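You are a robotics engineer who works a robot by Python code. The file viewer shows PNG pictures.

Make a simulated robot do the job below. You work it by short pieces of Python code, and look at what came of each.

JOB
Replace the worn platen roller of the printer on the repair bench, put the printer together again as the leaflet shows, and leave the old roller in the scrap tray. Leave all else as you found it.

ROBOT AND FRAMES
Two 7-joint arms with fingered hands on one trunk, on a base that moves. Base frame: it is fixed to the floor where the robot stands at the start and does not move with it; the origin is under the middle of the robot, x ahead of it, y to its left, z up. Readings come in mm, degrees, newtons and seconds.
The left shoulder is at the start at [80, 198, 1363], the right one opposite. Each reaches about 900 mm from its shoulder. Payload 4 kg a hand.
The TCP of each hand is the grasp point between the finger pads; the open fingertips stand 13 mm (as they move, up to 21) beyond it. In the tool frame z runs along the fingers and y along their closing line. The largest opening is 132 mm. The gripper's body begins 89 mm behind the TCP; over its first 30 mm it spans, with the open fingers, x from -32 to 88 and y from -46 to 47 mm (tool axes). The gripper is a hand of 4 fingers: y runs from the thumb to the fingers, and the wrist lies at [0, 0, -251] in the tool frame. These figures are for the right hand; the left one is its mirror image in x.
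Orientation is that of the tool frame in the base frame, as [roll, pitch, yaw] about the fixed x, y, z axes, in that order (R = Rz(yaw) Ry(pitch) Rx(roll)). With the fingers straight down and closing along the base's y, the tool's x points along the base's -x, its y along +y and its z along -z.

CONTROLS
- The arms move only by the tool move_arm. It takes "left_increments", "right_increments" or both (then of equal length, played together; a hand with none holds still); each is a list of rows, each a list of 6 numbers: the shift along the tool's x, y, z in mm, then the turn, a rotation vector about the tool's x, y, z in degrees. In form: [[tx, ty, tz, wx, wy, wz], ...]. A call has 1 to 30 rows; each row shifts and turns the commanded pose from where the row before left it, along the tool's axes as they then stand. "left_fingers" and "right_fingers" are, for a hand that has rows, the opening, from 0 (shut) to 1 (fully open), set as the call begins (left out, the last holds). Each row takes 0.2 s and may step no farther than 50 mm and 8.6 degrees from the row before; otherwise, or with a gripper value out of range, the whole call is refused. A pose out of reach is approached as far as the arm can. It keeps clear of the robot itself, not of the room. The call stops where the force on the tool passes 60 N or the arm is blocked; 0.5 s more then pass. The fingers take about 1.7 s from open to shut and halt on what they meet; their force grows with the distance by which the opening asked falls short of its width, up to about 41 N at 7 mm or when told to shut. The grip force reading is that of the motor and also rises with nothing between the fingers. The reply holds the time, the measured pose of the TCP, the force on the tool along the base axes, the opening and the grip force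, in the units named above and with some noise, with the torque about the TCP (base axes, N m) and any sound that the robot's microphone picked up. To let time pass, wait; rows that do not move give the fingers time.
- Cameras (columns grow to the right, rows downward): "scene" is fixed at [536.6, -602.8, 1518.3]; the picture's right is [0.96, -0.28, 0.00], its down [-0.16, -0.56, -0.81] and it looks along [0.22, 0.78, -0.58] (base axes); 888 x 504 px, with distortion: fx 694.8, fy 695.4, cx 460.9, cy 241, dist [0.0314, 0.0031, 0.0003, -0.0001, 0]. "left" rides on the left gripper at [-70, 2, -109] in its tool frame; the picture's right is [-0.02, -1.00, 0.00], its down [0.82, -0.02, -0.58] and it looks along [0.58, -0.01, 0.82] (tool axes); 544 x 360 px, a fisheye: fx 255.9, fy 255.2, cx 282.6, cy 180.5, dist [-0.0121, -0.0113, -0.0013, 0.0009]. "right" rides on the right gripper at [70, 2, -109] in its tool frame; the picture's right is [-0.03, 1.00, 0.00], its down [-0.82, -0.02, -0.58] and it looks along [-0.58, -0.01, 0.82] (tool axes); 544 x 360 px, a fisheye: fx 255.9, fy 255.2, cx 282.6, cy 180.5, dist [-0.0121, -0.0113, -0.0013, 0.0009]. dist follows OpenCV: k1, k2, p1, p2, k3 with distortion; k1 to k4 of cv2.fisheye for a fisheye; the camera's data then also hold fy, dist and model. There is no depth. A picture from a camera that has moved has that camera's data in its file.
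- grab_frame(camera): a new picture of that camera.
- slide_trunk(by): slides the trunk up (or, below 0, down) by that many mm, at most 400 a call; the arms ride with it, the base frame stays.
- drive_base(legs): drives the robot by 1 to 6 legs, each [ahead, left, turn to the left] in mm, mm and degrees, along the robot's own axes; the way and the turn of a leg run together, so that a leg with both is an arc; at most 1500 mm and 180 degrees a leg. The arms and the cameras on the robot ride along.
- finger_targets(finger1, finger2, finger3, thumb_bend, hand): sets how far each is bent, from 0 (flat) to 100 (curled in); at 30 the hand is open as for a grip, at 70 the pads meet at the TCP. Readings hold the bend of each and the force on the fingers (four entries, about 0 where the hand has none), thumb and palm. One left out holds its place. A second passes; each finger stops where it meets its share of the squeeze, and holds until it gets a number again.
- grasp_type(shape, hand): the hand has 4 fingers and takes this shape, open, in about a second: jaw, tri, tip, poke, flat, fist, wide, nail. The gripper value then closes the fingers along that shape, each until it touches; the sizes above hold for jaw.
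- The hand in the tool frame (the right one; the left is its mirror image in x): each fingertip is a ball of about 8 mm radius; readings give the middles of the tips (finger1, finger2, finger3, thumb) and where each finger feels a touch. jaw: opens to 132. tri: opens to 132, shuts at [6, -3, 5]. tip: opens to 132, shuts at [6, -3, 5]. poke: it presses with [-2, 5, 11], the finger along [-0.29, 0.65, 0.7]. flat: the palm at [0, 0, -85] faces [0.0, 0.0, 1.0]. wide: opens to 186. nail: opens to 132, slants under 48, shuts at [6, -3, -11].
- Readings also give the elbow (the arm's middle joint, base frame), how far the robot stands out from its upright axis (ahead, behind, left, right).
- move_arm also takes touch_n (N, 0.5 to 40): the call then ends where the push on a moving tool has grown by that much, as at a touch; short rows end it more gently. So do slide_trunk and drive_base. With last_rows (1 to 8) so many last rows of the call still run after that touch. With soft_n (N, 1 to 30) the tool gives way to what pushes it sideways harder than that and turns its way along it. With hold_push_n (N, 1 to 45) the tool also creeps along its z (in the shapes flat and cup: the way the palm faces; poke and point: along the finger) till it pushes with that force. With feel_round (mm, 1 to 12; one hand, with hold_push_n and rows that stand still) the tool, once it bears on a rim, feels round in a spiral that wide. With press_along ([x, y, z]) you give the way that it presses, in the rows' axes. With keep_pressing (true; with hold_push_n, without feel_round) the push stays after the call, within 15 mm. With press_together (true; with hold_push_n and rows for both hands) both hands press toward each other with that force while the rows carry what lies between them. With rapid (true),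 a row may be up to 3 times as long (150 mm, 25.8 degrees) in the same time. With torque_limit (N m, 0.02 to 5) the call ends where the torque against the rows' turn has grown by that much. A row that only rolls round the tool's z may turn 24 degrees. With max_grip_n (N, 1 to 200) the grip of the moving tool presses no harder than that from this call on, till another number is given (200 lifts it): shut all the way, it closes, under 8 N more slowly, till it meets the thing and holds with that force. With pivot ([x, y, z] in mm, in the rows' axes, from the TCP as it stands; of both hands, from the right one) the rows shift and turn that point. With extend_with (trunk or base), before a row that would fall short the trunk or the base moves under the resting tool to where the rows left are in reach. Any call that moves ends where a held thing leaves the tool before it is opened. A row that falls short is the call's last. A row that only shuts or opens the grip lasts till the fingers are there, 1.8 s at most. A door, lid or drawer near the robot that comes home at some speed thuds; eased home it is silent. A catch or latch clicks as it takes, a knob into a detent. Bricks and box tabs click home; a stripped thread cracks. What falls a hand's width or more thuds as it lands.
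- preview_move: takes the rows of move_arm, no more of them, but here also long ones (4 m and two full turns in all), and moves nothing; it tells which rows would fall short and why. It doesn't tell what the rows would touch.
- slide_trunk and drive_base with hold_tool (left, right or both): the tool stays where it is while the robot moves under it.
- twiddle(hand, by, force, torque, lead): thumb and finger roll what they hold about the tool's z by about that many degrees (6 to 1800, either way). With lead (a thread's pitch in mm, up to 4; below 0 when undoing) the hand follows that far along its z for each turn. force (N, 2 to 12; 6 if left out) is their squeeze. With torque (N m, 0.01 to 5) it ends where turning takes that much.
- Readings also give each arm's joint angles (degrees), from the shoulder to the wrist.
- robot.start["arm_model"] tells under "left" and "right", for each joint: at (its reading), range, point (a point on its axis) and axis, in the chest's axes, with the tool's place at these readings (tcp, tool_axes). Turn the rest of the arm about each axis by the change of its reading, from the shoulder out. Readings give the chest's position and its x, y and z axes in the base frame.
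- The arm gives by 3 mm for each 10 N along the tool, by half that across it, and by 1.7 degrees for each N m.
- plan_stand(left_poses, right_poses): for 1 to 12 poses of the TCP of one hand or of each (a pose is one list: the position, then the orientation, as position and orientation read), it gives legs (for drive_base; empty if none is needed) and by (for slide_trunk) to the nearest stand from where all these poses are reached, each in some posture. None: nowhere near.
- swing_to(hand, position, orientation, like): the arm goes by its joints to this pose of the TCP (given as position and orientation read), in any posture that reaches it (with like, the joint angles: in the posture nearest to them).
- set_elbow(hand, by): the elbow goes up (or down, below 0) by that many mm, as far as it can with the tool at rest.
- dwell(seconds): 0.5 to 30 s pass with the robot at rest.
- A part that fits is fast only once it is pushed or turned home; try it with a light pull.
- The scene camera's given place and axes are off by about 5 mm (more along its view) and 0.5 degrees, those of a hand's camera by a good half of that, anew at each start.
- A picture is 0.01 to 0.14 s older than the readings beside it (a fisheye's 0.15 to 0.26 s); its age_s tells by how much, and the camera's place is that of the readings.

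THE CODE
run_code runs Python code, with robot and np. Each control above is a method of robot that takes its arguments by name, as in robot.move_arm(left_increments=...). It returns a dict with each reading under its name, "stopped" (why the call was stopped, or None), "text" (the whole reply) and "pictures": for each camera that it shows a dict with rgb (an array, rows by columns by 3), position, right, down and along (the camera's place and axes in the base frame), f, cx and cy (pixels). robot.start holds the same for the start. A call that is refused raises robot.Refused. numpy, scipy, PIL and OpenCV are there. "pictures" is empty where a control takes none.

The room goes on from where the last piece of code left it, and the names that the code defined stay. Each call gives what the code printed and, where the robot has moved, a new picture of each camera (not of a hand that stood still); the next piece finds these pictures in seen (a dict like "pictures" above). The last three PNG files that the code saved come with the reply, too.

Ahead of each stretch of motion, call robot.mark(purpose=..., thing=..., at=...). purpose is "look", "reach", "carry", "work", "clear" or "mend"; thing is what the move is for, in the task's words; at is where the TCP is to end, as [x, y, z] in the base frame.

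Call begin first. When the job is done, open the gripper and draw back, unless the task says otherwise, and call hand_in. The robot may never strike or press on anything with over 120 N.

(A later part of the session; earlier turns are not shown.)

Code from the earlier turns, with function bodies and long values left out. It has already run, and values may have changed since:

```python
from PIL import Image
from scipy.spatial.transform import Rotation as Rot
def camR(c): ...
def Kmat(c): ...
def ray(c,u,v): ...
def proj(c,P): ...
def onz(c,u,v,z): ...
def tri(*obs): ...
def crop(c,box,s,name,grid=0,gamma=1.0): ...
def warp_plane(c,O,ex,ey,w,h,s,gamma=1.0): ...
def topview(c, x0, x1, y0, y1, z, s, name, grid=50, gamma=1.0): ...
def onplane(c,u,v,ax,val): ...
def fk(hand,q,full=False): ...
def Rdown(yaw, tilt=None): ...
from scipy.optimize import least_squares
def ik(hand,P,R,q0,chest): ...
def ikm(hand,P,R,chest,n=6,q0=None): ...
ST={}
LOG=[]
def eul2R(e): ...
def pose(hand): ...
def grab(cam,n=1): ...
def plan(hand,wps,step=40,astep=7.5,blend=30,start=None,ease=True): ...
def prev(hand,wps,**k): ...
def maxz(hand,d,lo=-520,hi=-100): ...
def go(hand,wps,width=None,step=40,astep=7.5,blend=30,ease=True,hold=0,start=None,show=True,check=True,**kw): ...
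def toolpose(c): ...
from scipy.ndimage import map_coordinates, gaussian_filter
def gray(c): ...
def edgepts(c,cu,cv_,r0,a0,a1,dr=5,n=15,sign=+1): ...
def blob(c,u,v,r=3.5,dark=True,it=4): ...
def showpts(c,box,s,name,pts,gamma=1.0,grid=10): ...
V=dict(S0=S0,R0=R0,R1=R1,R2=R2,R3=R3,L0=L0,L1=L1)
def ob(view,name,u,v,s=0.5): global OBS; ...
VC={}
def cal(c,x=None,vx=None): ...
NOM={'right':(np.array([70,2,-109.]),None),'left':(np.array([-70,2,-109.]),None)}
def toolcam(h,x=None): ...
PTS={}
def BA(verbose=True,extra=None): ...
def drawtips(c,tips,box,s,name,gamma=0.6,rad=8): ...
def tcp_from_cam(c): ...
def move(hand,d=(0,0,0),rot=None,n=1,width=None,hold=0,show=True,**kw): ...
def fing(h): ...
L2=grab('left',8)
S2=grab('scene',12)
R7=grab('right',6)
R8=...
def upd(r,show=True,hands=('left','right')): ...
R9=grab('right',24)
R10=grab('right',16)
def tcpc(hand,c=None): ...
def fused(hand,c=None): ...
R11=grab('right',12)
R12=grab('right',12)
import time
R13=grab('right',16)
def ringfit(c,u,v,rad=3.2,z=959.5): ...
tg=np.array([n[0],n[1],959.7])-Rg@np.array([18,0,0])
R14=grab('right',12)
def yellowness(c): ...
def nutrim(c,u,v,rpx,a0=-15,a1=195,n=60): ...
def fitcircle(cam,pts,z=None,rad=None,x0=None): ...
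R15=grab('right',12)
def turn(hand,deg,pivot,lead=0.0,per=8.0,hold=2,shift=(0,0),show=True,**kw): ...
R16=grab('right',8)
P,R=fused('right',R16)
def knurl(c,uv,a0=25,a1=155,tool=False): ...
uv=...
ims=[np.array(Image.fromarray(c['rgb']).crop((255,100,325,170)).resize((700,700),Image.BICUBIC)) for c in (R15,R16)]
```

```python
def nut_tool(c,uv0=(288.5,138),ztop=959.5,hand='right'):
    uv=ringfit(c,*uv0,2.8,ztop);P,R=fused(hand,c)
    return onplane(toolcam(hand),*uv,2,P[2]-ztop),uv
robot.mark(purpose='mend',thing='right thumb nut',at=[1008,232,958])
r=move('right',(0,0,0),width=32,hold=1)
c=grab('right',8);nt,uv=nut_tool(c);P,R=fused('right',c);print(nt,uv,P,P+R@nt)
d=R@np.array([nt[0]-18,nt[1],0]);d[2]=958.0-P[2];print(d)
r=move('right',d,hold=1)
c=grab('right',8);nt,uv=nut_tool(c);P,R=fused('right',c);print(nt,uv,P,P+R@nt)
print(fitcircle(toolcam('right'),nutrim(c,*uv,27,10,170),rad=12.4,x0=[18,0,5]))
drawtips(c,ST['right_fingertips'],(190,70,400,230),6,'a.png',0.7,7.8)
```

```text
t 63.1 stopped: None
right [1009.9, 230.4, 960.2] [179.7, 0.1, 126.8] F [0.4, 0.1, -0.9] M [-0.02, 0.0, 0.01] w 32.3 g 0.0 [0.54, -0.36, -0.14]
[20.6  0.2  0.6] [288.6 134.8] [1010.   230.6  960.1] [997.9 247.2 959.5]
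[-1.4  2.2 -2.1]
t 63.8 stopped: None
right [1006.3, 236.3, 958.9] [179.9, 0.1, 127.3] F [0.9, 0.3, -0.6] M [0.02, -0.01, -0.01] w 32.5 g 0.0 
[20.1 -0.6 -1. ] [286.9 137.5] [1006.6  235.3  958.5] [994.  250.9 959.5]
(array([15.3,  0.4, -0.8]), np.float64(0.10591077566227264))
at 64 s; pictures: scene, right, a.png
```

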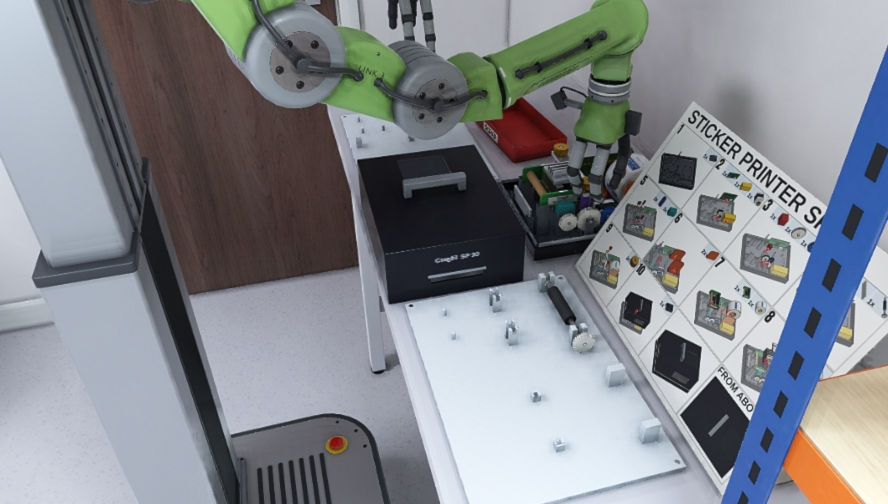

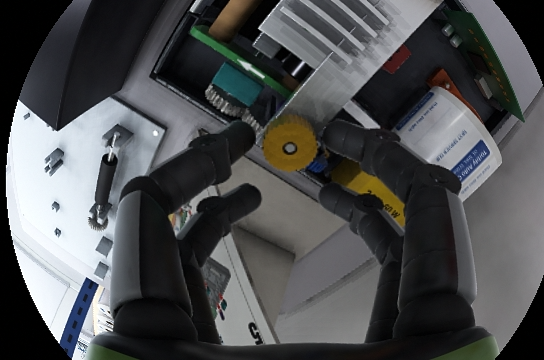

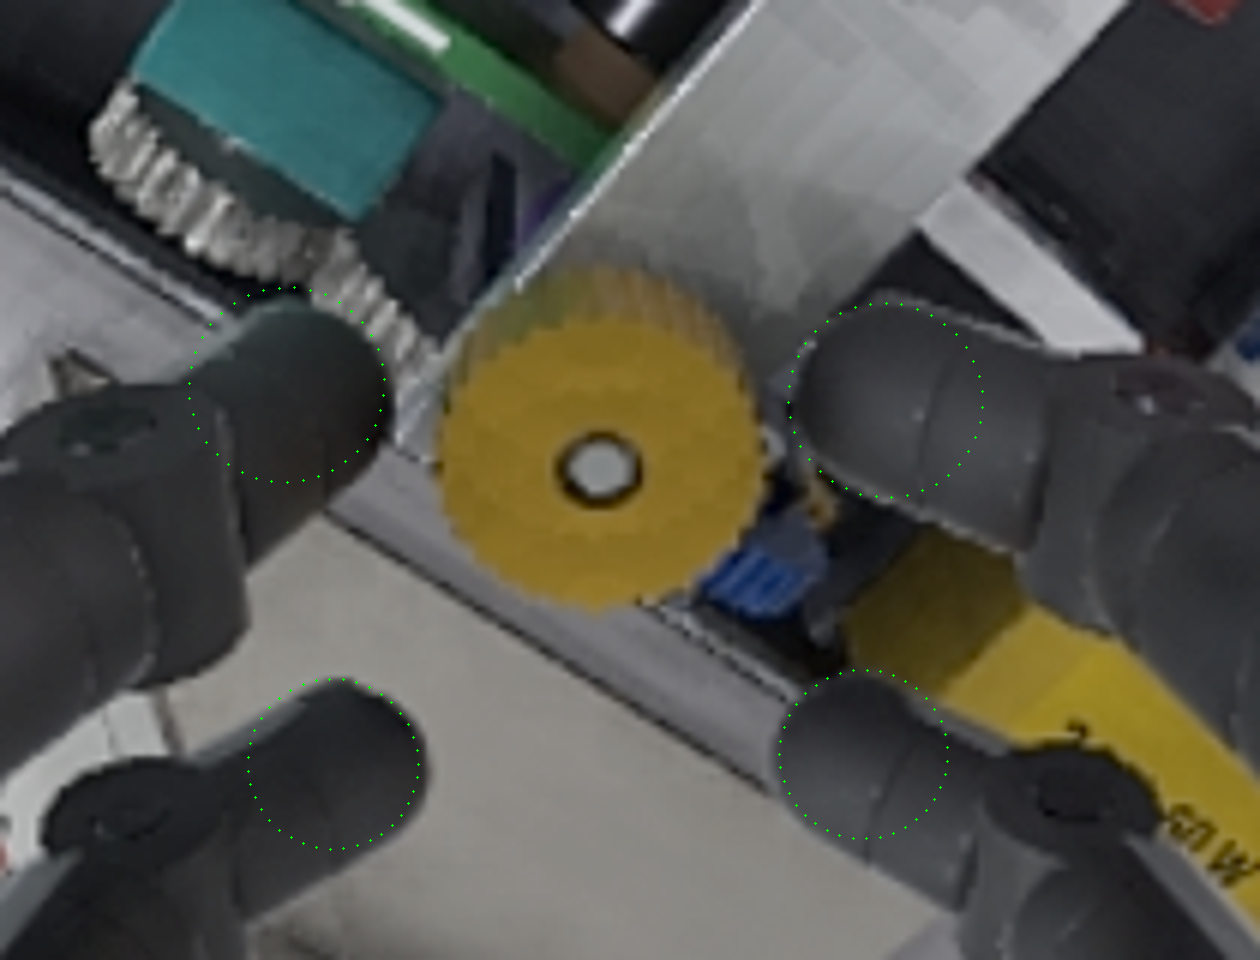

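```python
import re,ast
def cmd_pose(hand,n=10,verbose=False):
    rs=np.random.RandomState(1);data=[]
    for i in range(n):
        t=rs.uniform(-1,1,3)*(300 if i%2 else 30);w=rs.normal(size=3);w=w/np.linalg.norm(w)*rs.uniform(20,170)
        txt=robot.preview_move(**{hand+'_increments':[np.r_[t,w].tolist()]})['text']
        m=re.search(hand+r' fingertips at the last pose[^\[]*(\[\[.*\]\])',txt)
        data.append((t,Rot.from_rotvec(np.radians(w)).as_matrix(),np.array(ast.literal_eval(m.group(1)))))
    P0,R0_=pose(hand);T0=np.array(ST[hand+'_fingertips'])
    def f(x):
        P=P0+x[:3];R=R0_@Rot.from_rotvec(x[3:6]/300).as_matrix();T=T0+x[6:].reshape(4,3)
        return np.concatenate([((P+(R@(t[:,None]+Rr@T.T)).T)-Y).ravel() for t,Rr,Y in data])
    s=least_squares(f,np.zeros(18));x=s.x
    P=P0+x[:3];R=R0_@Rot.from_rotvec(x[3:6]/300).as_matrix()
    if verbose: print('rms',np.std(s.fun).round(2),'tips',(T0+x[6:].reshape(4,3)).round(1).tolist())
    return P,R
def eul(R): return Rot.from_matrix(R).as_euler('xyz',degrees=True).round(2).tolist()
t0=time.time();P,R=cmd_pose('right',10,True);print(P.round(2).tolist(),eul(R),time.time()-t0)
print(ST['right_position'],ST['right_orientation'],ST['right_fingertips'])
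c=grab('right',8);print(tcpc('right',c)[0],eul(tcpc('right',c)[1]))
```

```text
rms 0.27 tips [[18.0, 23.9, 5.2], [-18.0, 24.2, 5.0], [-17.8, -22.9, 5.1], [19.0, -24.0, 5.0]]
[1006.49, 234.77, 958.17] [179.77, -0.05, 127.15] 5.850273370742798
[1006.3, 236.3, 958.9] [179.9, 0.1, 127.3] [[17.8, 23.4, 5.0], [-18.0, 24.8, 5.0], [-17.5, -23.9, 4.1], [19.7, -24.1, 5.5]]
[1006.9  234.3  958. ] [179.89, 0.16, 127.26]
at 64 s; pictures: scene
```

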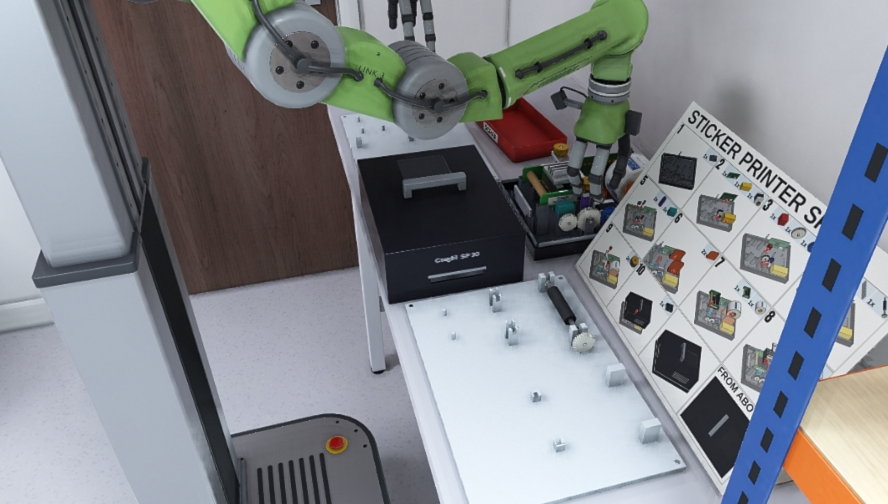

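```python
for h,cs in (('right',[R7,R8,R9,R15]),('left',[L2])):
    ps=[];Rs=[]
    for c in cs:
        P,R=toolpose(c);ps.append(R.T@(c['position']-P));Rs.append(R.T@camR(c))
    print(h,np.array(ps).round(2).tolist(),NOM[h][0])
def trow(hand,t=(0,0,0),w=(0,0,0),n=1,width=None,hold=0,show=True,**kw):
    rows=[[*(np.array(t,float)/n).tolist(),*(np.array(w,float)/n).tolist()]]*n+[[0]*6]*hold
    a={hand+'_increments':rows}
    if width is not None: a[hand+'_fingers']=float(np.clip(width/132.,0,1))
    return upd(robot.move_arm(**a,**kw),show,(hand,))
def nut_rim_tool(c,hand='right',a0=30,a1=150):
    y=gaussian_filter(yellowness(c),6);sub=y[105:175,255:325];k=np.unravel_index(np.argmax(gaussian_filter(y,8)[105:175,255:325]),sub.shape)
    u,v=255+k[1],105+k[0]
    for i in range(2):
        x,e=fitcircle(toolcam(hand),nutrim(c,u,v,27,a0,a1),rad=12.4,x0=[18,0,0]);u,v=proj(toolcam(hand),x)[0]
    return x,(u,v)
def settled(cam,n=8):
    grab(cam,3);return grab(cam,n)
r=trow('right',(-2.6,0.4,0),hold=2)
c=settled('right');print(nut_rim_tool(c),nut_tool(c,nut_rim_tool(c)[1]),tcpc('right',c)[0])
```

```text
right [[69.76, 2.36, -108.5], [69.65, 1.98, -107.8], [69.45, 1.68, -109.6], [70.17, 1.94, -108.63]] [  69.8    1.8 -109.2]
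left [[-68.92, 3.08, -108.22]] [ -68.7    2.7 -108.2]
t 64.5 stopped: None
right [1009.6, 233.9, 957.1] [179.9, 0.0, 127.3] F [-0.8, -0.3, -0.3] M [0.0, 0.0, 0.02] w 32.5 g 0.1 [0.49, -0.03, -0.11]
(array([16.4, -0.5,  0.6]), (np.float64(287.1970616362658), np.float64(143.26307342308033))) (array([17.5, -0.6, -1.4]), array([287.1, 143. ])) [1010.1  232.9  959. ]
at 65 s; pictures: scene
```

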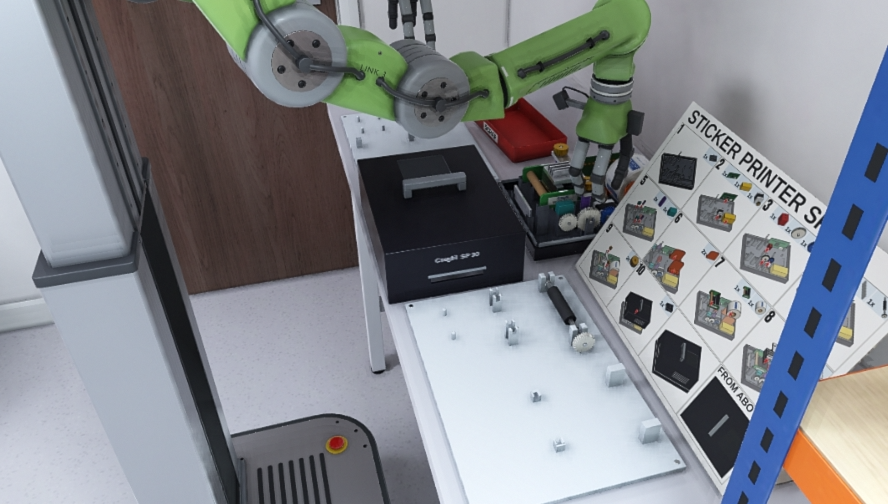

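```python
robot.mark(purpose='work',thing='right thumb nut',at=[1008,233,958])
r=trow('right',(-0.4,-0.3,0),width=0,hold=8,max_grip_n=200);fing('right')
c=settled('right');x,uv=nut_rim_tool(c);print(x,nut_tool(c,uv))
def kphase(c,uv):
    a,rr=knurl(c,uv);z=np.mean(rr*np.exp(30j*a));return round(abs(z),3),round(np.degrees(np.angle(z))/30,2)
print(kphase(c,uv))
r=turn('right',-18,[18,0,0],lead=1.0,per=3,torque_limit=0.8);fing('right')
c=settled('right');x,uv=nut_rim_tool(c);print(x,nut_tool(c,uv),kphase(c,uv))
drawtips(c,ST['right_fingertips'],(190,70,400,230),6,'a.png',0.7,7.8)
```

```text
t 67.1 stopped: None
right [1010.3, 230.2, 958.2] [179.6, 0.2, 127.0] F [2.1, -2.2, -0.1] M [0.04, -0.2, -0.14] w 14.0 g 40.6 [0.53, -0.61, 0.13]
{'width': 14.0, 'grip_force': 40.6, 'bend': [65.0, 72.0, 72.0, 63.0], 'finger forces': [33.1, 0.0, 0.0, 0.0, 33.3, 0.0], 'fingertips': [[17.3, 17.2, 4.9], [-17.9, 4.3, 4.2], [-17.7, -3.3, 4.6], [19.1, -16.3, 3.4]], 'touch': [[21.0, 14.1, 9.3], None, None, [21.0, -12.3, 3.8]], 'mean force': [0.53, -0.61, 0.13]}
[18.7  0.3  1.5] (array([20.3,  0.4, -1.5]), array([289.2, 137.3]))
(np.float64(0.034), np.float64(3.44))
t 69.6 stopped: stopped in row 9 (right hand): the held thing left the tool; the commanded pose is now the measured one
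right [1016.0, 238.2, 964.4] [179.8, 0.0, 144.9] F [1.6, -1.3, 0.9] M [0.04, 0.04, 0.02] w 0.2 g 40.6 [7.92, -0.12, 7.02]
{'width': 0.2, 'grip_force': 40.6, 'bend': [70.0, 72.0, 72.0, 73.0], 'finger forces': [0.0, 0.0, 0.0, 0.0, 0.0, 0.0], 'fingertips': [[18.2, 9.6, 3.2], [-17.7, 3.6, 4.7], [-18.4, -2.9, 5.0], [17.9, -0.7, 3.1]], 'mean force': [7.92, -0.12, 7.02]}
Traceback (most recent call last):
  File "code42", line 9, in <module>
    c=settled('right');x,uv=nut_rim_tool(c);print(x,nut_tool(c,uv),kphase(c,uv))
                            ~~~~~~~~~~~~^^^
  File "code41", line 16, in nut_rim_tool
    x,e=fitcircle(toolcam(hand),nutrim(c,u,v,27,a0,a1),rad=12.4,x0=[18,0,0]);u,v=proj(toolcam(hand),x)[0]
        ~~~~~~~~~^^^^^^^^^^^^^^^^^^^^^^^^^^^^^^^^^^^^^^^^^^^^^^^^^^^^^^^^^^^
  File "code35", line 14, in fitcircle
    rs=[ray(cam,*p) for p in pts];o=rs[0][0];D=np.array([r[1] for r in rs])
                                    ~~^^^
IndexError: list index out of range
at 70 s; pictures: scene, right
```

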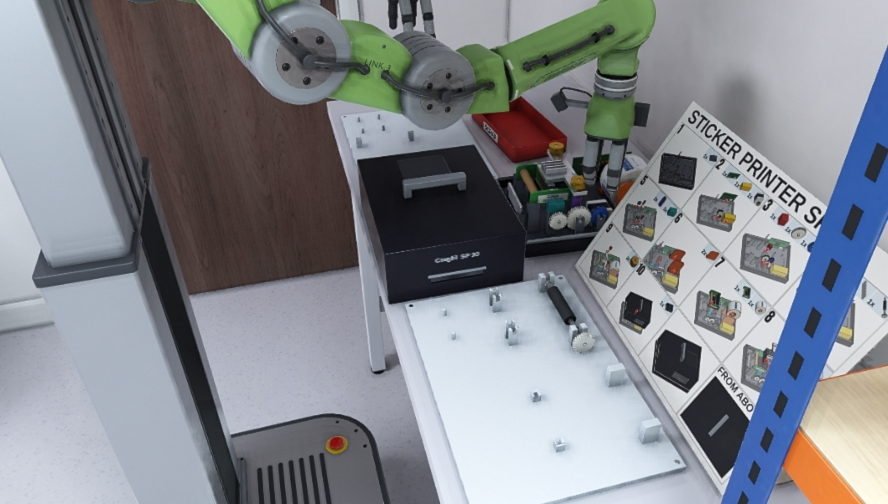

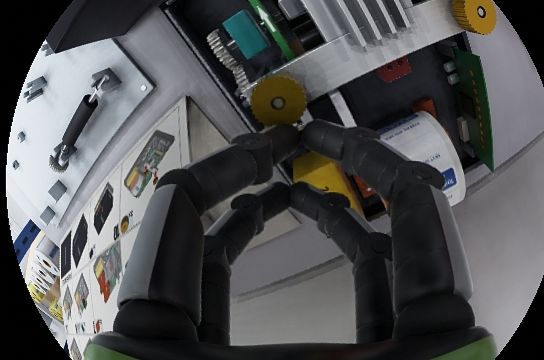

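```python
R17=settled('right',16);S6=grab('scene',16);V['R17']=R17;V['S6']=S6
crop(R17,(150,0,510,200),4,'a.png',10,0.7)
crop(S6,(490,120,660,270),8,'b.png',10,0.7)
def studfit(c,u,v,rpx=4.5):
    f=c['f32'];b=f[...,2]  # blue channel: stud is grey, nut yellow
    for _ in range(4):
        ys,xs=np.mgrid[int(v-9):int(v+10),int(u-9):int(u+10)];d=np.hypot(xs-u,ys-v);val=b[ys,xs]
        hi=val[d<2].mean();lo=np.median(val[(d>7)&(d<9)]);w=np.clip((val-lo)/(hi-lo),0,1)*(d<7);w[w<.2]=0
        u,v=(w*xs).sum()/w.sum(),(w*ys).sum()/w.sum()
    return u,v
ims=[]
for nm,c,uv,rp in (('R10',R10,(279.8,131.2),20),('R11',R11,(288,137.3),27),('R13',R13,(294.3,123.4),23),('R14',R14,(288.4,138.3),27),('R15',R15,(289.1,139.6),27),('R16',R16,(288.7,136.1),27),('R17',R17,(278,102),27)):
    su=studfit(c,*uv);ru=ringfit(c,*su,3.0)
    tc=toolcam('right');z=fused('right',c)[0][2] if 0 else tcpc('right',c)[0][2]-959.5
    print(nm,np.round(su,2).tolist(),np.round(ru,2).tolist(),(onplane(tc,*su,2,z)-onplane(tc,*ru,2,z)).round(2).tolist())
    ims.append(np.array(Image.fromarray(c['rgb']).crop((int(uv[0])-10,int(uv[1])-10,int(uv[0])+11,int(uv[1])+11)).resize((210,210),Image.BICUBIC)))
Image.fromarray(np.hstack(ims)).save('c.png')
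```

```text
R10 [279.82, 131.1] [279.55, 131.29] [0.13, 0.17, 0.0]
R11 [288.03, 137.15] [287.99, 137.31] [0.08, 0.02, -0.0]
R13 [294.32, 123.11] [294.45, 123.42] [0.18, -0.07, 0.0]
R14 [288.47, 138.04] [288.48, 138.27] [0.12, 0.0, 0.0]
R15 [288.92, 139.58] [289.18, 139.86] [0.15, -0.12, 0.0]
R16 [288.64, 135.76] [288.71, 136.1] [0.17, -0.03, 0.0]
R17 [277.87, 102.52] [277.83, 103.06] [0.25, 0.03, 0.0]
at 70 s; pictures: a.png, b.png, c.png
```

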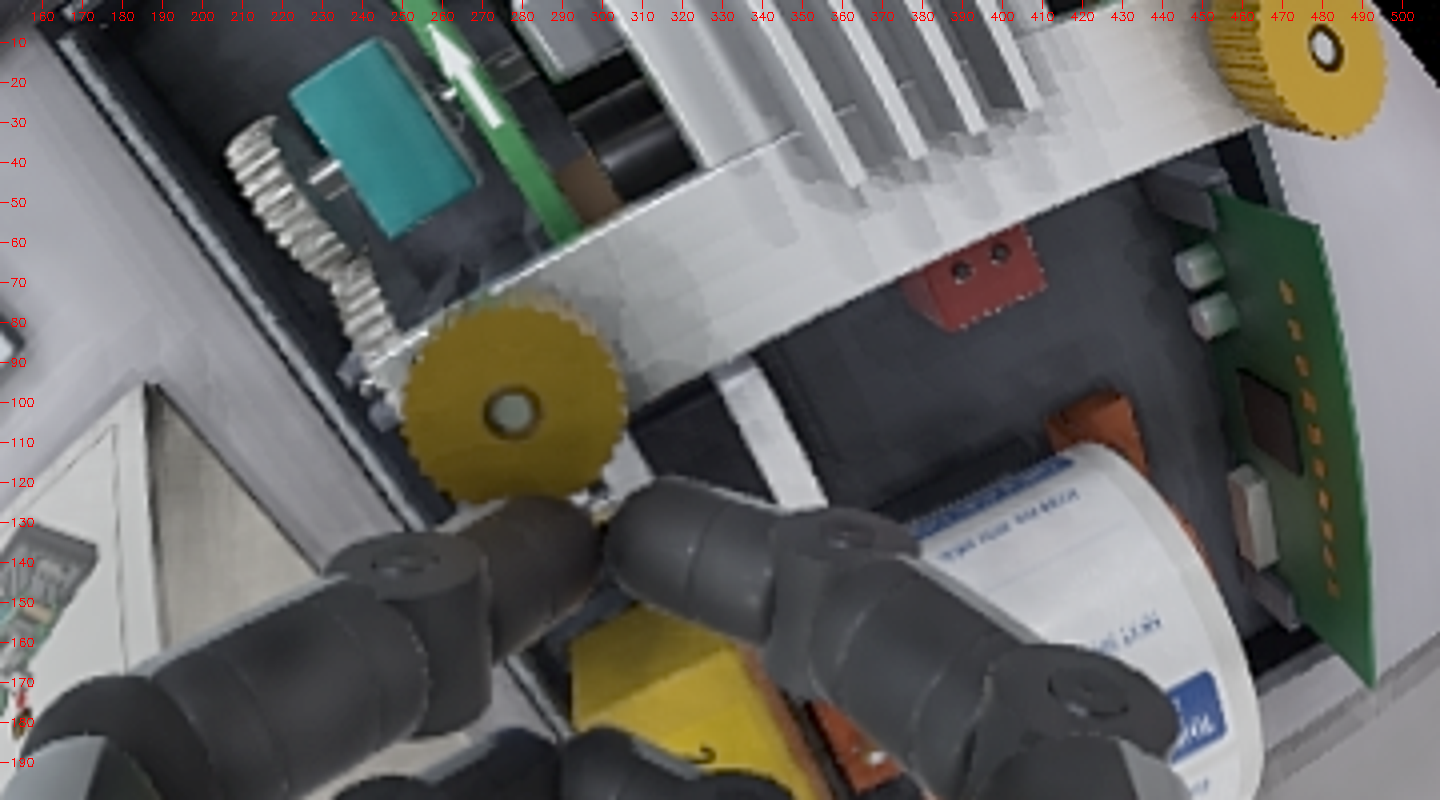

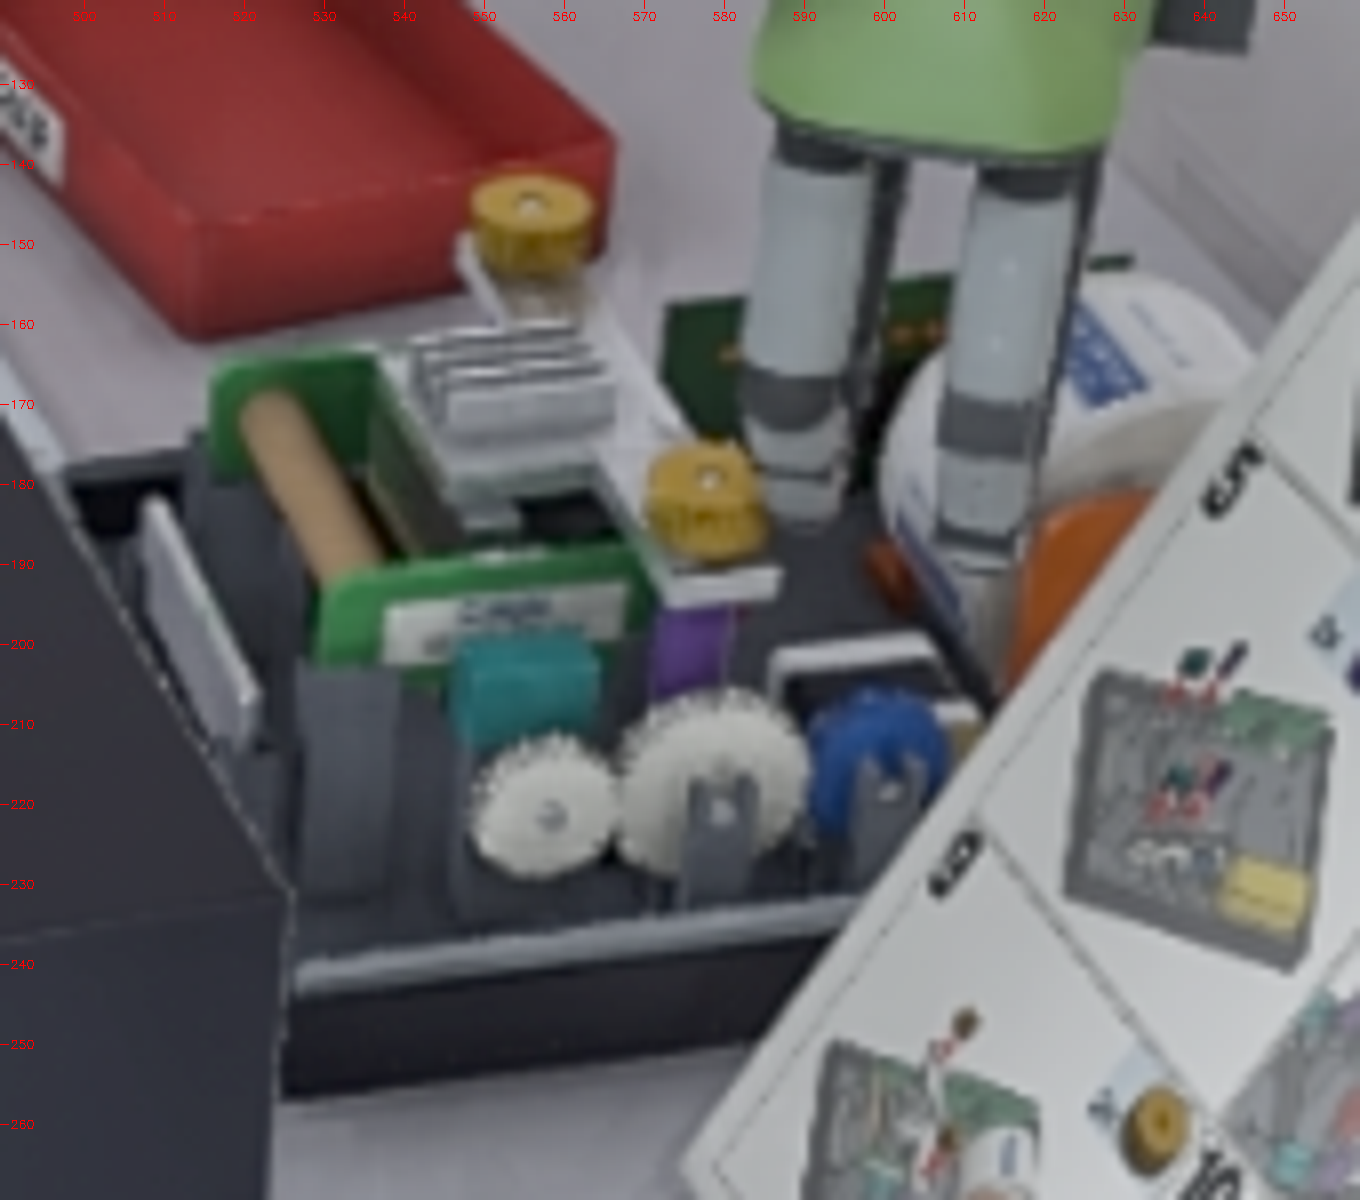

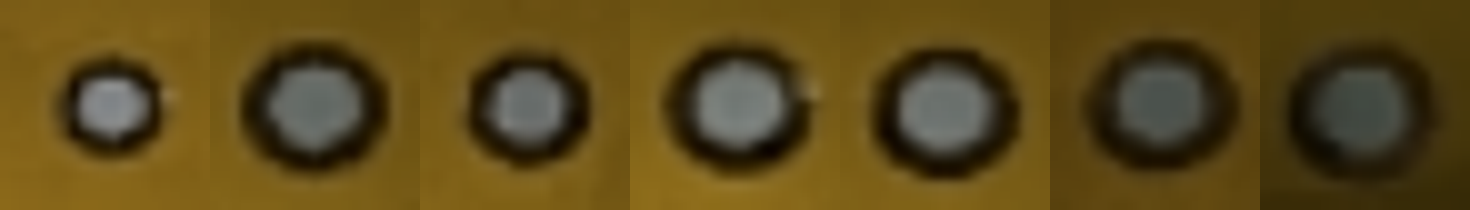

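```python
cs=cal(S6);c17=cal(R17)
nR,e=tri((cs,578.1,179.5),(c17,277.85,102.8));nL,e2=tri((cs,556,145.1),(c17,480.5,11.3));print(nR,e,nL,e2)
print(onz(c17,277.85,102.8,959.5),onz(c17,480.5,11.3,959.5),onz(cs,578.1,179.5,959.5),onz(cs,556,145.1,959.5))
def rigid2(A,B):
    A=np.array(A)[:,:2];B=np.array(B)[:,:2];a=A-A.mean(0);b=B-B.mean(0)
    th=np.arctan2((a[:,0]*b[:,1]-a[:,1]*b[:,0]).sum(),(a*b).sum());R=Rot.from_euler('z',th).as_matrix()
    return R,np.r_[B.mean(0),0]-R@np.r_[A.mean(0),0],np.degrees(th)
Rp,tp,th=rigid2([PTS['nutR'],PTS['nutL']],[nR,nL]);print(th,[Rp@PTS[k]+tp for k in('prFRb','prFLb','prBLt')],Rp@np.array([1041,305,0])+tp)
c9=cal(R9,None,VC['R9']);c10=cal(R10,None,VC['R10']);cs2=cal(S2)
print('fin1 front',tri((c9,308.5,161.7),(c10,209.5,58)),'fin1 back',tri((c9,307.5,195.5),(c10,270.5,55.5)))
print('fin1 front S',tri((c9,308.5,161.7),(cs2,554,171.3)),tri((c9,307.5,195.5),(cs2,573.7,168.3)))
print('roll top',onplane(c9,289,247,1,282),onz(c9,289,211,930))
print(cmd_pose('right')[0],tcpc('right',R17)[0],ST['right_joint angles'])
```

```text
[984.2 253.1 959.7] [0.5, 0.5] [994.  366.8 960.9] [0.5, 0.5]
[984.7 252.9 959.5] [994.9 367.6 959.5] [983.8 253.4 959.5] [994.7 369.4 959.5]
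-3.884721641156106 [array([881.3, 214.1, 854.1]), array([898.5, 420.7, 854. ]), array([1176. ,  397.5,  971.1])] [1028.2  305.6    0. ]
fin1 front (array([961.7, 296.4, 955.5]), [0.4, 0.4]) fin1 back (array([997. , 295.4, 955.3]), [0.3, 0.3])
fin1 front S (array([961.5, 296.1, 954.8]), [0.6, 0.6]) (array([996.1, 295.7, 955. ]), [0.8, 0.8])
roll top [ 704.2  282.  1261.6] [1037.3  278.6  930. ]
[1015.4  237.5  962.6] [1016.   236.2  962.3] [-14.0, 28.5, 23.9, 47.8, 136.5, 124.5, 95.5]
at 70 s; pictures: scene
```

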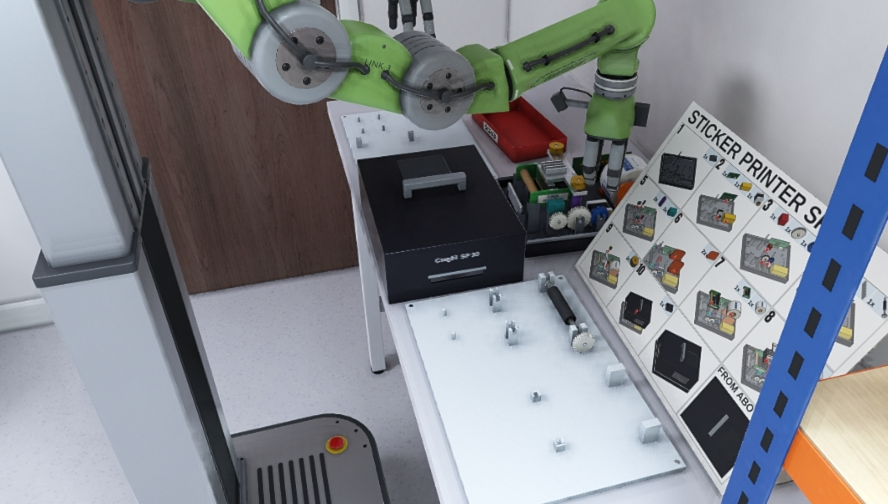

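```python
def goc(hand,wps,**k):
    return go(hand,wps,start=cmd_pose(hand,8),**k)
NR=np.array([984.5,253.0,959.6])
robot.mark(purpose='mend',thing='right thumb nut',at=[984.5,253,960.3])
P,R=cmd_pose('right');Rg=Rdown(145)
r=go('right',[(P+[1,-1,20],Rg,6),([*NR[:2],984],None,8),([*NR[:2],972],None)],width=30,step=12,hold=2,start=(P,R))
def nut_rim_tool(c,hand='right',a0=30,a1=150,guess=(0,0,0)):
    u,v=proj(toolcam(hand),guess)[0];y=gaussian_filter(yellowness(c),8)
    u0,v0=int(u)-22,int(v)-22;sub=y[v0:v0+44,u0:u0+44];k=np.unravel_index(np.argmax(sub),sub.shape);u,v=u0+k[1],v0+k[0]
    rp=12.4*256/np.linalg.norm(np.array(guess)-toolcam(hand)['position'])
    for i in range(3):
        x,e=fitcircle(toolcam(hand),nutrim(c,u,v,rp,a0,a1),rad=12.4,x0=list(guess));u,v=proj(toolcam(hand),x)[0]
    return x,(u,v)
def nut_where(c,hand='right',ztop=959.6,guess=(0,0),P=None):
    P,R=cmd_pose(hand,8) if P is None else P
    tc=toolcam(hand);z=P[2]-ztop;u,v=proj(tc,[*guess,z])[0]
    b=gaussian_filter(c['f32'][...,2],1.2)-gaussian_filter(c['f32'][...,2],4)
    y=gaussian_filter(yellowness(c),7);u0,v0=int(u)-16,int(v)-16
    sc=(b*(y>0.55*y[v0:v0+32,u0:u0+32].max()))[v0:v0+32,u0:u0+32];k=np.unravel_index(np.argmax(sc),sc.shape)
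    su=studfit(c,u0+k[1],v0+k[0]);nt=onplane(tc,*su,2,z)
    return nt,P+R@nt,su
c=settled('right');print(nut_where(c),tcpc('right',c)[0])
drawtips(c,ST['right_fingertips'],(190,90,400,250),6,'a.png',0.7,7.8)
```

```text
t 71.8 stopped: None
right [983.6, 253.2, 972.0] [180.0, 0.0, 145.0] F [0.4, 0.6, 0.4] M [0.01, 0.03, 0.01] w 28.9 g 0.1 [-0.08, 0.17, 0.39]
(array([-0.9,  1.3, 12.5]), array([986.2, 253.5, 959.6]), (np.float64(290.65580448932747), np.float64(162.25279890803463))) [983.7 252.4 972.1]
at 72 s; pictures: scene, right, a.png
```

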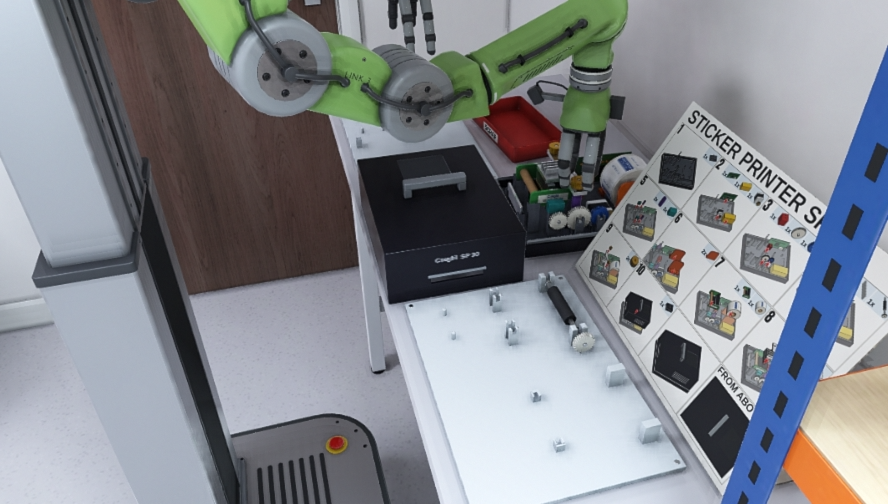

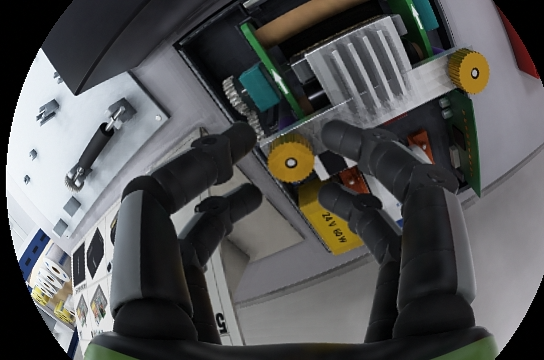

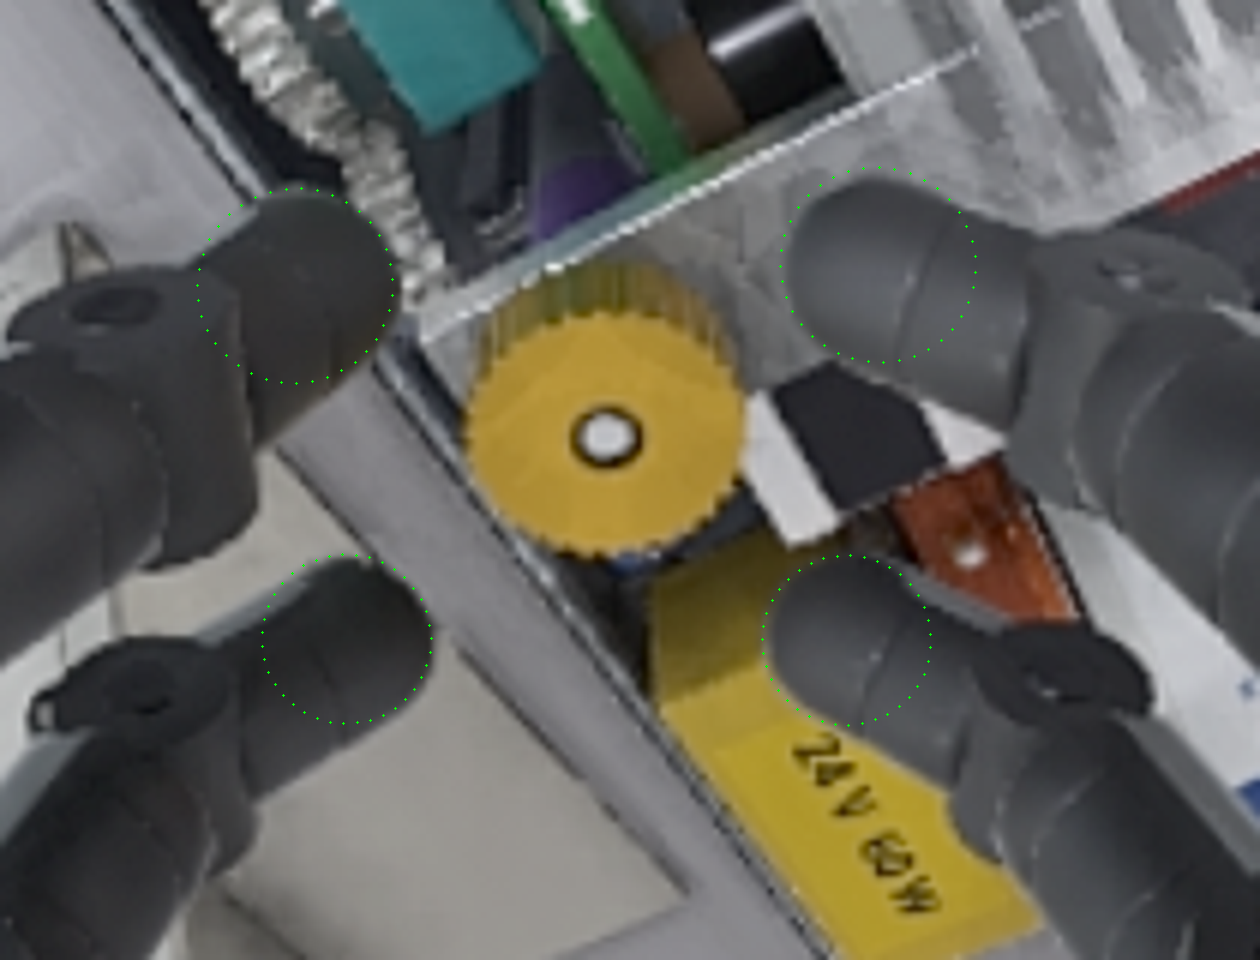

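```python
r=goc('right',[([985.2,253.2,960.4],Rdown(145))],step=7,hold=1)
robot.mark(purpose='work',thing='right thumb nut',at=[985.2,253.2,960.4])
r=trow('right',width=0,hold=8,max_grip_n=20);fing('right')
c=settled('right',12);PC=cmd_pose('right',8);nt,Nw,su=nut_where(c,P=PC);print(nt,Nw,su,tcpc('right',c)[0],PC[0])
def kphase(c,uv,a0=40,a1=140):
    a,rr=knurl(c,uv,a0,a1);z=np.mean(rr*np.exp(30j*a));return float(round(abs(z),3)),float(round(np.degrees(np.angle(z))/30,2))
drawtips(c,ST['right_fingertips'],(190,90,400,250),6,'a.png',0.7,7.8)
```

```text
t 72.7 stopped: None
right [986.2, 252.6, 962.1] [180.0, 0.0, 145.0] F [1.2, 0.1, 1.7] M [0.05, 0.0, -0.04] w 29.1 g 0.1 
t 75.5 stopped: None
right [984.8, 251.4, 960.4] [-179.9, 0.0, 144.9] F [-3.0, -0.7, 1.7] M [-0.05, 0.0, -0.04] w 0.1 g 19.9 [-1.38, -0.61, 1.9]
{'width': 0.1, 'grip_force': 19.9, 'bend': [71.0, 72.0, 70.0, 70.0], 'finger forces': [0.1, 0.1, 0.0, 0.1, 0.0, 0.0], 'fingertips': [[17.6, 7.0, 3.9], [-17.9, 2.6, 3.7], [-17.9, -6.8, 4.6], [19.2, -2.7, 3.9]], 'mean force': [-1.38, -0.61, 1.9]}
[-0.6  2.9  0.9] [987.2 255.4 959.6] (np.float64(294.521582734647), np.float64(173.47302739990334)) [983.1 251.6 959.8] [985.  253.3 960.5]
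at 76 s; pictures: scene, right, a.png
```

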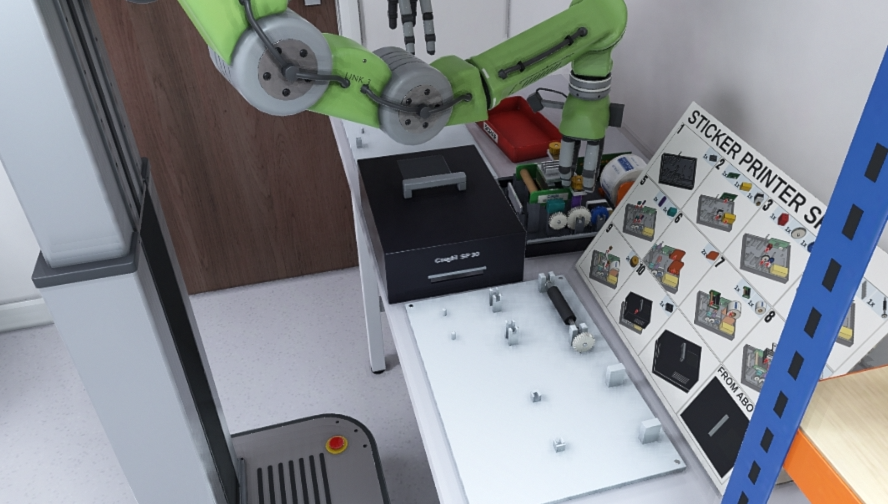

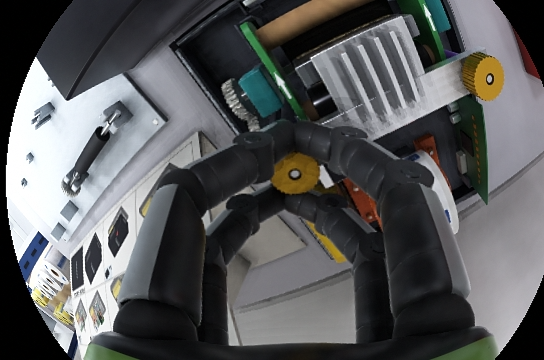

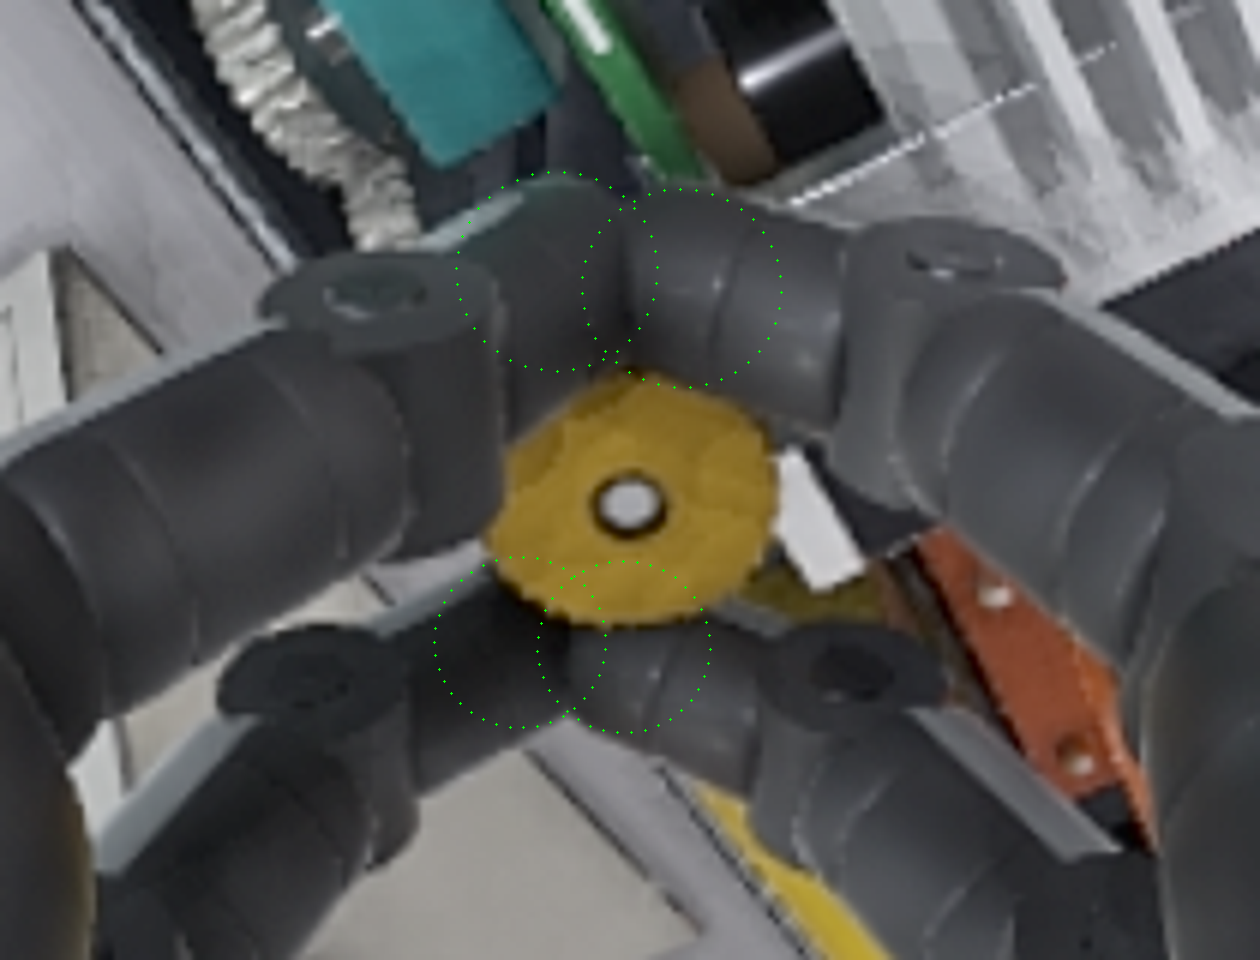

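```python
def kphase2(c,uv,a0,a1,rp=27,z=959.6):
    cam=cal(c);pts=nutrim(c,uv[0],uv[1],rp,a0,a1,300)
    x,e=fitcircle(cam,pts,z=z,x0=list(onz(cam,*uv,z)[:2])+[12.4])
    Q=np.array([onz(cam,*p,z) for p in pts]);a=np.arctan2(Q[:,1]-x[1],Q[:,0]-x[0]);rr=np.hypot(Q[:,0]-x[0],Q[:,1]-x[1])-x[2]
    rr=rr-np.polyval(np.polyfit(np.arange(len(rr)),rr,4),np.arange(len(rr)))
    zz=np.mean(rr*np.exp(30j*a));return float(round(abs(zz),3)),float(round(np.degrees(np.angle(zz))/30,2)),float(round(x[2],2))
print('R10',kphase2(R10,(279.8,131.2),10,170,20))
print('R11',kphase2(R11,(288,137.3),10,170))
print('R12',kphase2(R12,(320.7,107.5),120,230,28),kphase2(R12,(320.7,107.5),-50,40,28))
print('R13',kphase2(R13,(294.3,123.4),10,170,23))
print('R14',kphase2(R14,(288.4,138.3),10,170))
print('R15',kphase2(R15,(289,139.7),30,150))
print('R16',kphase2(R16,(288.7,136),30,150))
print('R17',kphase2(R17,(277.8,103),120,230,28),kphase2(R17,(277.8,103),-60,50,28))
for l in LOG[-14:]:
    print(l['clock'],l['right_position'],l['right_orientation'],l['right_joint angles'],l['right_wrist_force'],l['right_moment'],l['robot x, y, heading'],l['chest position'])
```

```text
R10 (0.018, -3.05, 12.56)
R11 (0.046, -3.39, 11.94)
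R12 (0.046, 3.84, 12.84) (0.036, 0.24, 11.79)
R13 (0.028, 1.16, 12.24)
R14 (0.048, 1.72, 12.44)
R15 (0.046, 1.79, 12.19)
R16 (0.041, 3.55, 12.04)
R17 (0.041, 3.46, 12.48) (0.037, 1.09, 12.59)
35.7 [1000.0, 230.1, 959.4] [-179.7, 0.0, 88.6] [-13.6, 23.2, 28.2, 48.4, 136.7, 124.3, 151.4] [-0.4, -0.3, 0.2] [-0.01, 0.0, -0.03] [406.1, 300.9, 0.2] [410.6, 303.9, 1426.4]
51.8 [1031.2, 231.6, 963.0] [179.6, 0.3, 177.2] [-13.1, 29.8, 28.0, 39.3, 140.0, 119.0, 65.6] [5.9, -1.2, -0.1] [-0.01, -0.03, -0.11] [406.1, 300.9, 0.2] [410.0, 301.6, 1419.2]
55.7 [992.3, 230.7, 982.0] [-179.6, 0.0, 82.1] [-13.9, 23.0, 26.1, 57.6, 128.8, 136.4, 150.5] [0.5, 0.2, 0.2] [0.02, -0.04, -0.01] [406.1, 300.9, 0.2] [410.5, 303.5, 1417.5]
57.0 [994.8, 229.4, 961.8] [179.9, -0.3, 82.1] [-13.6, 23.9, 22.3, 57.8, 132.9, 130.6, 154.1] [0.4, -0.5, -0.7] [0.0, 0.01, 0.02] [406.2, 300.9, 0.2] [410.5, 303.5, 1417.5]
58.7 [994.8, 229.2, 959.8] [179.9, -0.3, 82.1] [-13.6, 24.1, 21.9, 57.7, 133.2, 130.1, 154.5] [-1.3, -2.4, 0.6] [0.03, 0.05, 0.02] [406.1, 300.9, 0.2] [410.2, 303.0, 1417.5]
60.9 [1009.6, 230.8, 960.0] [179.7, 0.1, 126.8] [-13.6, 26.3, 23.8, 51.3, 135.6, 126.0, 112.4] [4.6, -2.9, 0.3] [0.01, -0.02, -0.17] [406.2, 300.9, 0.2] [410.6, 301.7, 1418.9]
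63.1 [1009.9, 230.4, 960.2] [179.7, 0.1, 126.8] [-13.5, 26.7, 23.6, 51.0, 135.7, 125.8, 112.3] [0.4, 0.1, -0.9] [-0.02, 0.0, 0.01] [406.1, 300.9, 0.2] [410.8, 303.3, 1418.4]
63.8 [1006.3, 236.3, 958.9] [179.9, 0.1, 127.3] [-14.1, 26.2, 23.6, 51.4, 135.7, 125.7, 112.5] [0.9, 0.3, -0.6] [0.02, -0.01, -0.01] [406.2, 300.9, 0.2] [410.6, 303.4, 1418.4]
64.5 [1009.6, 233.9, 957.1] [179.9, 0.0, 127.3] [-13.8, 26.8, 23.3, 50.9, 135.9, 125.4, 112.4] [-0.8, -0.3, -0.3] [0.0, 0.0, 0.02] [406.1, 300.9, 0.2] [410.8, 303.3, 1418.4]
67.1 [1010.3, 230.2, 958.2] [179.6, 0.2, 127.0] [-13.7, 26.4, 23.4, 51.4, 135.9, 125.3, 112.5] [2.1, -2.2, -0.1] [0.04, -0.2, -0.14] [406.2, 300.8, 0.2] [411.3, 302.2, 1419.8]
69.6 [1016.0, 238.2, 964.4] [179.8, 0.0, 144.9] [-14.0, 28.5, 23.9, 47.8, 136.5, 124.5, 95.5] [1.6, -1.3, 0.9] [0.04, 0.04, 0.02] [406.1, 300.9, 0.2] [410.7, 303.0, 1419.6]
71.8 [983.6, 253.2, 972.0] [180.0, 0.0, 145.0] [-16.6, 20.4, 30.2, 53.9, 132.1, 131.4, 93.7] [0.4, 0.6, 0.4] [0.01, 0.03, 0.01] [406.2, 300.9, 0.2] [410.2, 303.4, 1419.7]
72.7 [986.2, 252.6, 962.1] [180.0, 0.0, 145.0] [-16.5, 21.2, 28.2, 53.6, 133.8, 128.9, 95.3] [1.2, 0.1, 1.7] [0.05, 0.0, -0.04] [406.1, 300.9, 0.2] [410.7, 304.0, 1418.4]
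75.5 [984.8, 251.4, 960.4] [-179.9, 0.0, 144.9] [-16.5, 21.0, 28.2, 53.6, 133.6, 129.0, 95.2] [-3.0, -0.7, 1.7] [-0.05, 0.0, -0.04] [406.1, 300.9, 0.2] [408.6, 302.4, 1417.6]
at 76 s; pictures: none, as the robot has not moved
```

```python
robot.mark(purpose='mend',thing='right thumb nut',at=[999,243.4,960.8])
r=trow('right',width=34,hold=1)
Rg=Rdown(145);tg=np.array([985.2,253.2,960.8])-Rg@np.array([17,0,0])
r=goc('right',[(tg,Rg)],step=7,hold=2)
c=settled('right',8);PC=cmd_pose('right',8);nt,Nw,su=nut_where(c,guess=(17,0),P=PC);print(nt,Nw,su,tcpc('right',c)[0],PC[0],kphase2(c,su,20,160))
drawtips(c,ST['right_fingertips'],(190,70,400,230),6,'a.png',0.7,7.8)
```

```text
t 76.7 stopped: None
right [985.2, 252.9, 960.6] [179.7, 0.0, 145.1] F [-0.8, -0.6, 2.7] M [0.02, 0.02, -0.02] w 35.2 g 0.0 [-1.19, -0.48, 0.84]
t 78.2 stopped: None
right [999.9, 243.5, 960.5] [179.7, -0.1, 145.1] F [0.1, 0.6, 1.0] M [0.03, 0.03, 0.01] w 35.2 g 0.0 [-0.19, 0.48, 2.24]
[17.3  1.   1.1] [985.5 254.2 959.6] (np.float64(290.5122198816063), np.float64(140.87461061413953)) [1000.   243.2  961.3] [999.1 243.5 960.7] (0.042, 3.39, 12.48)
at 78 s; pictures: scene, right, a.png
```

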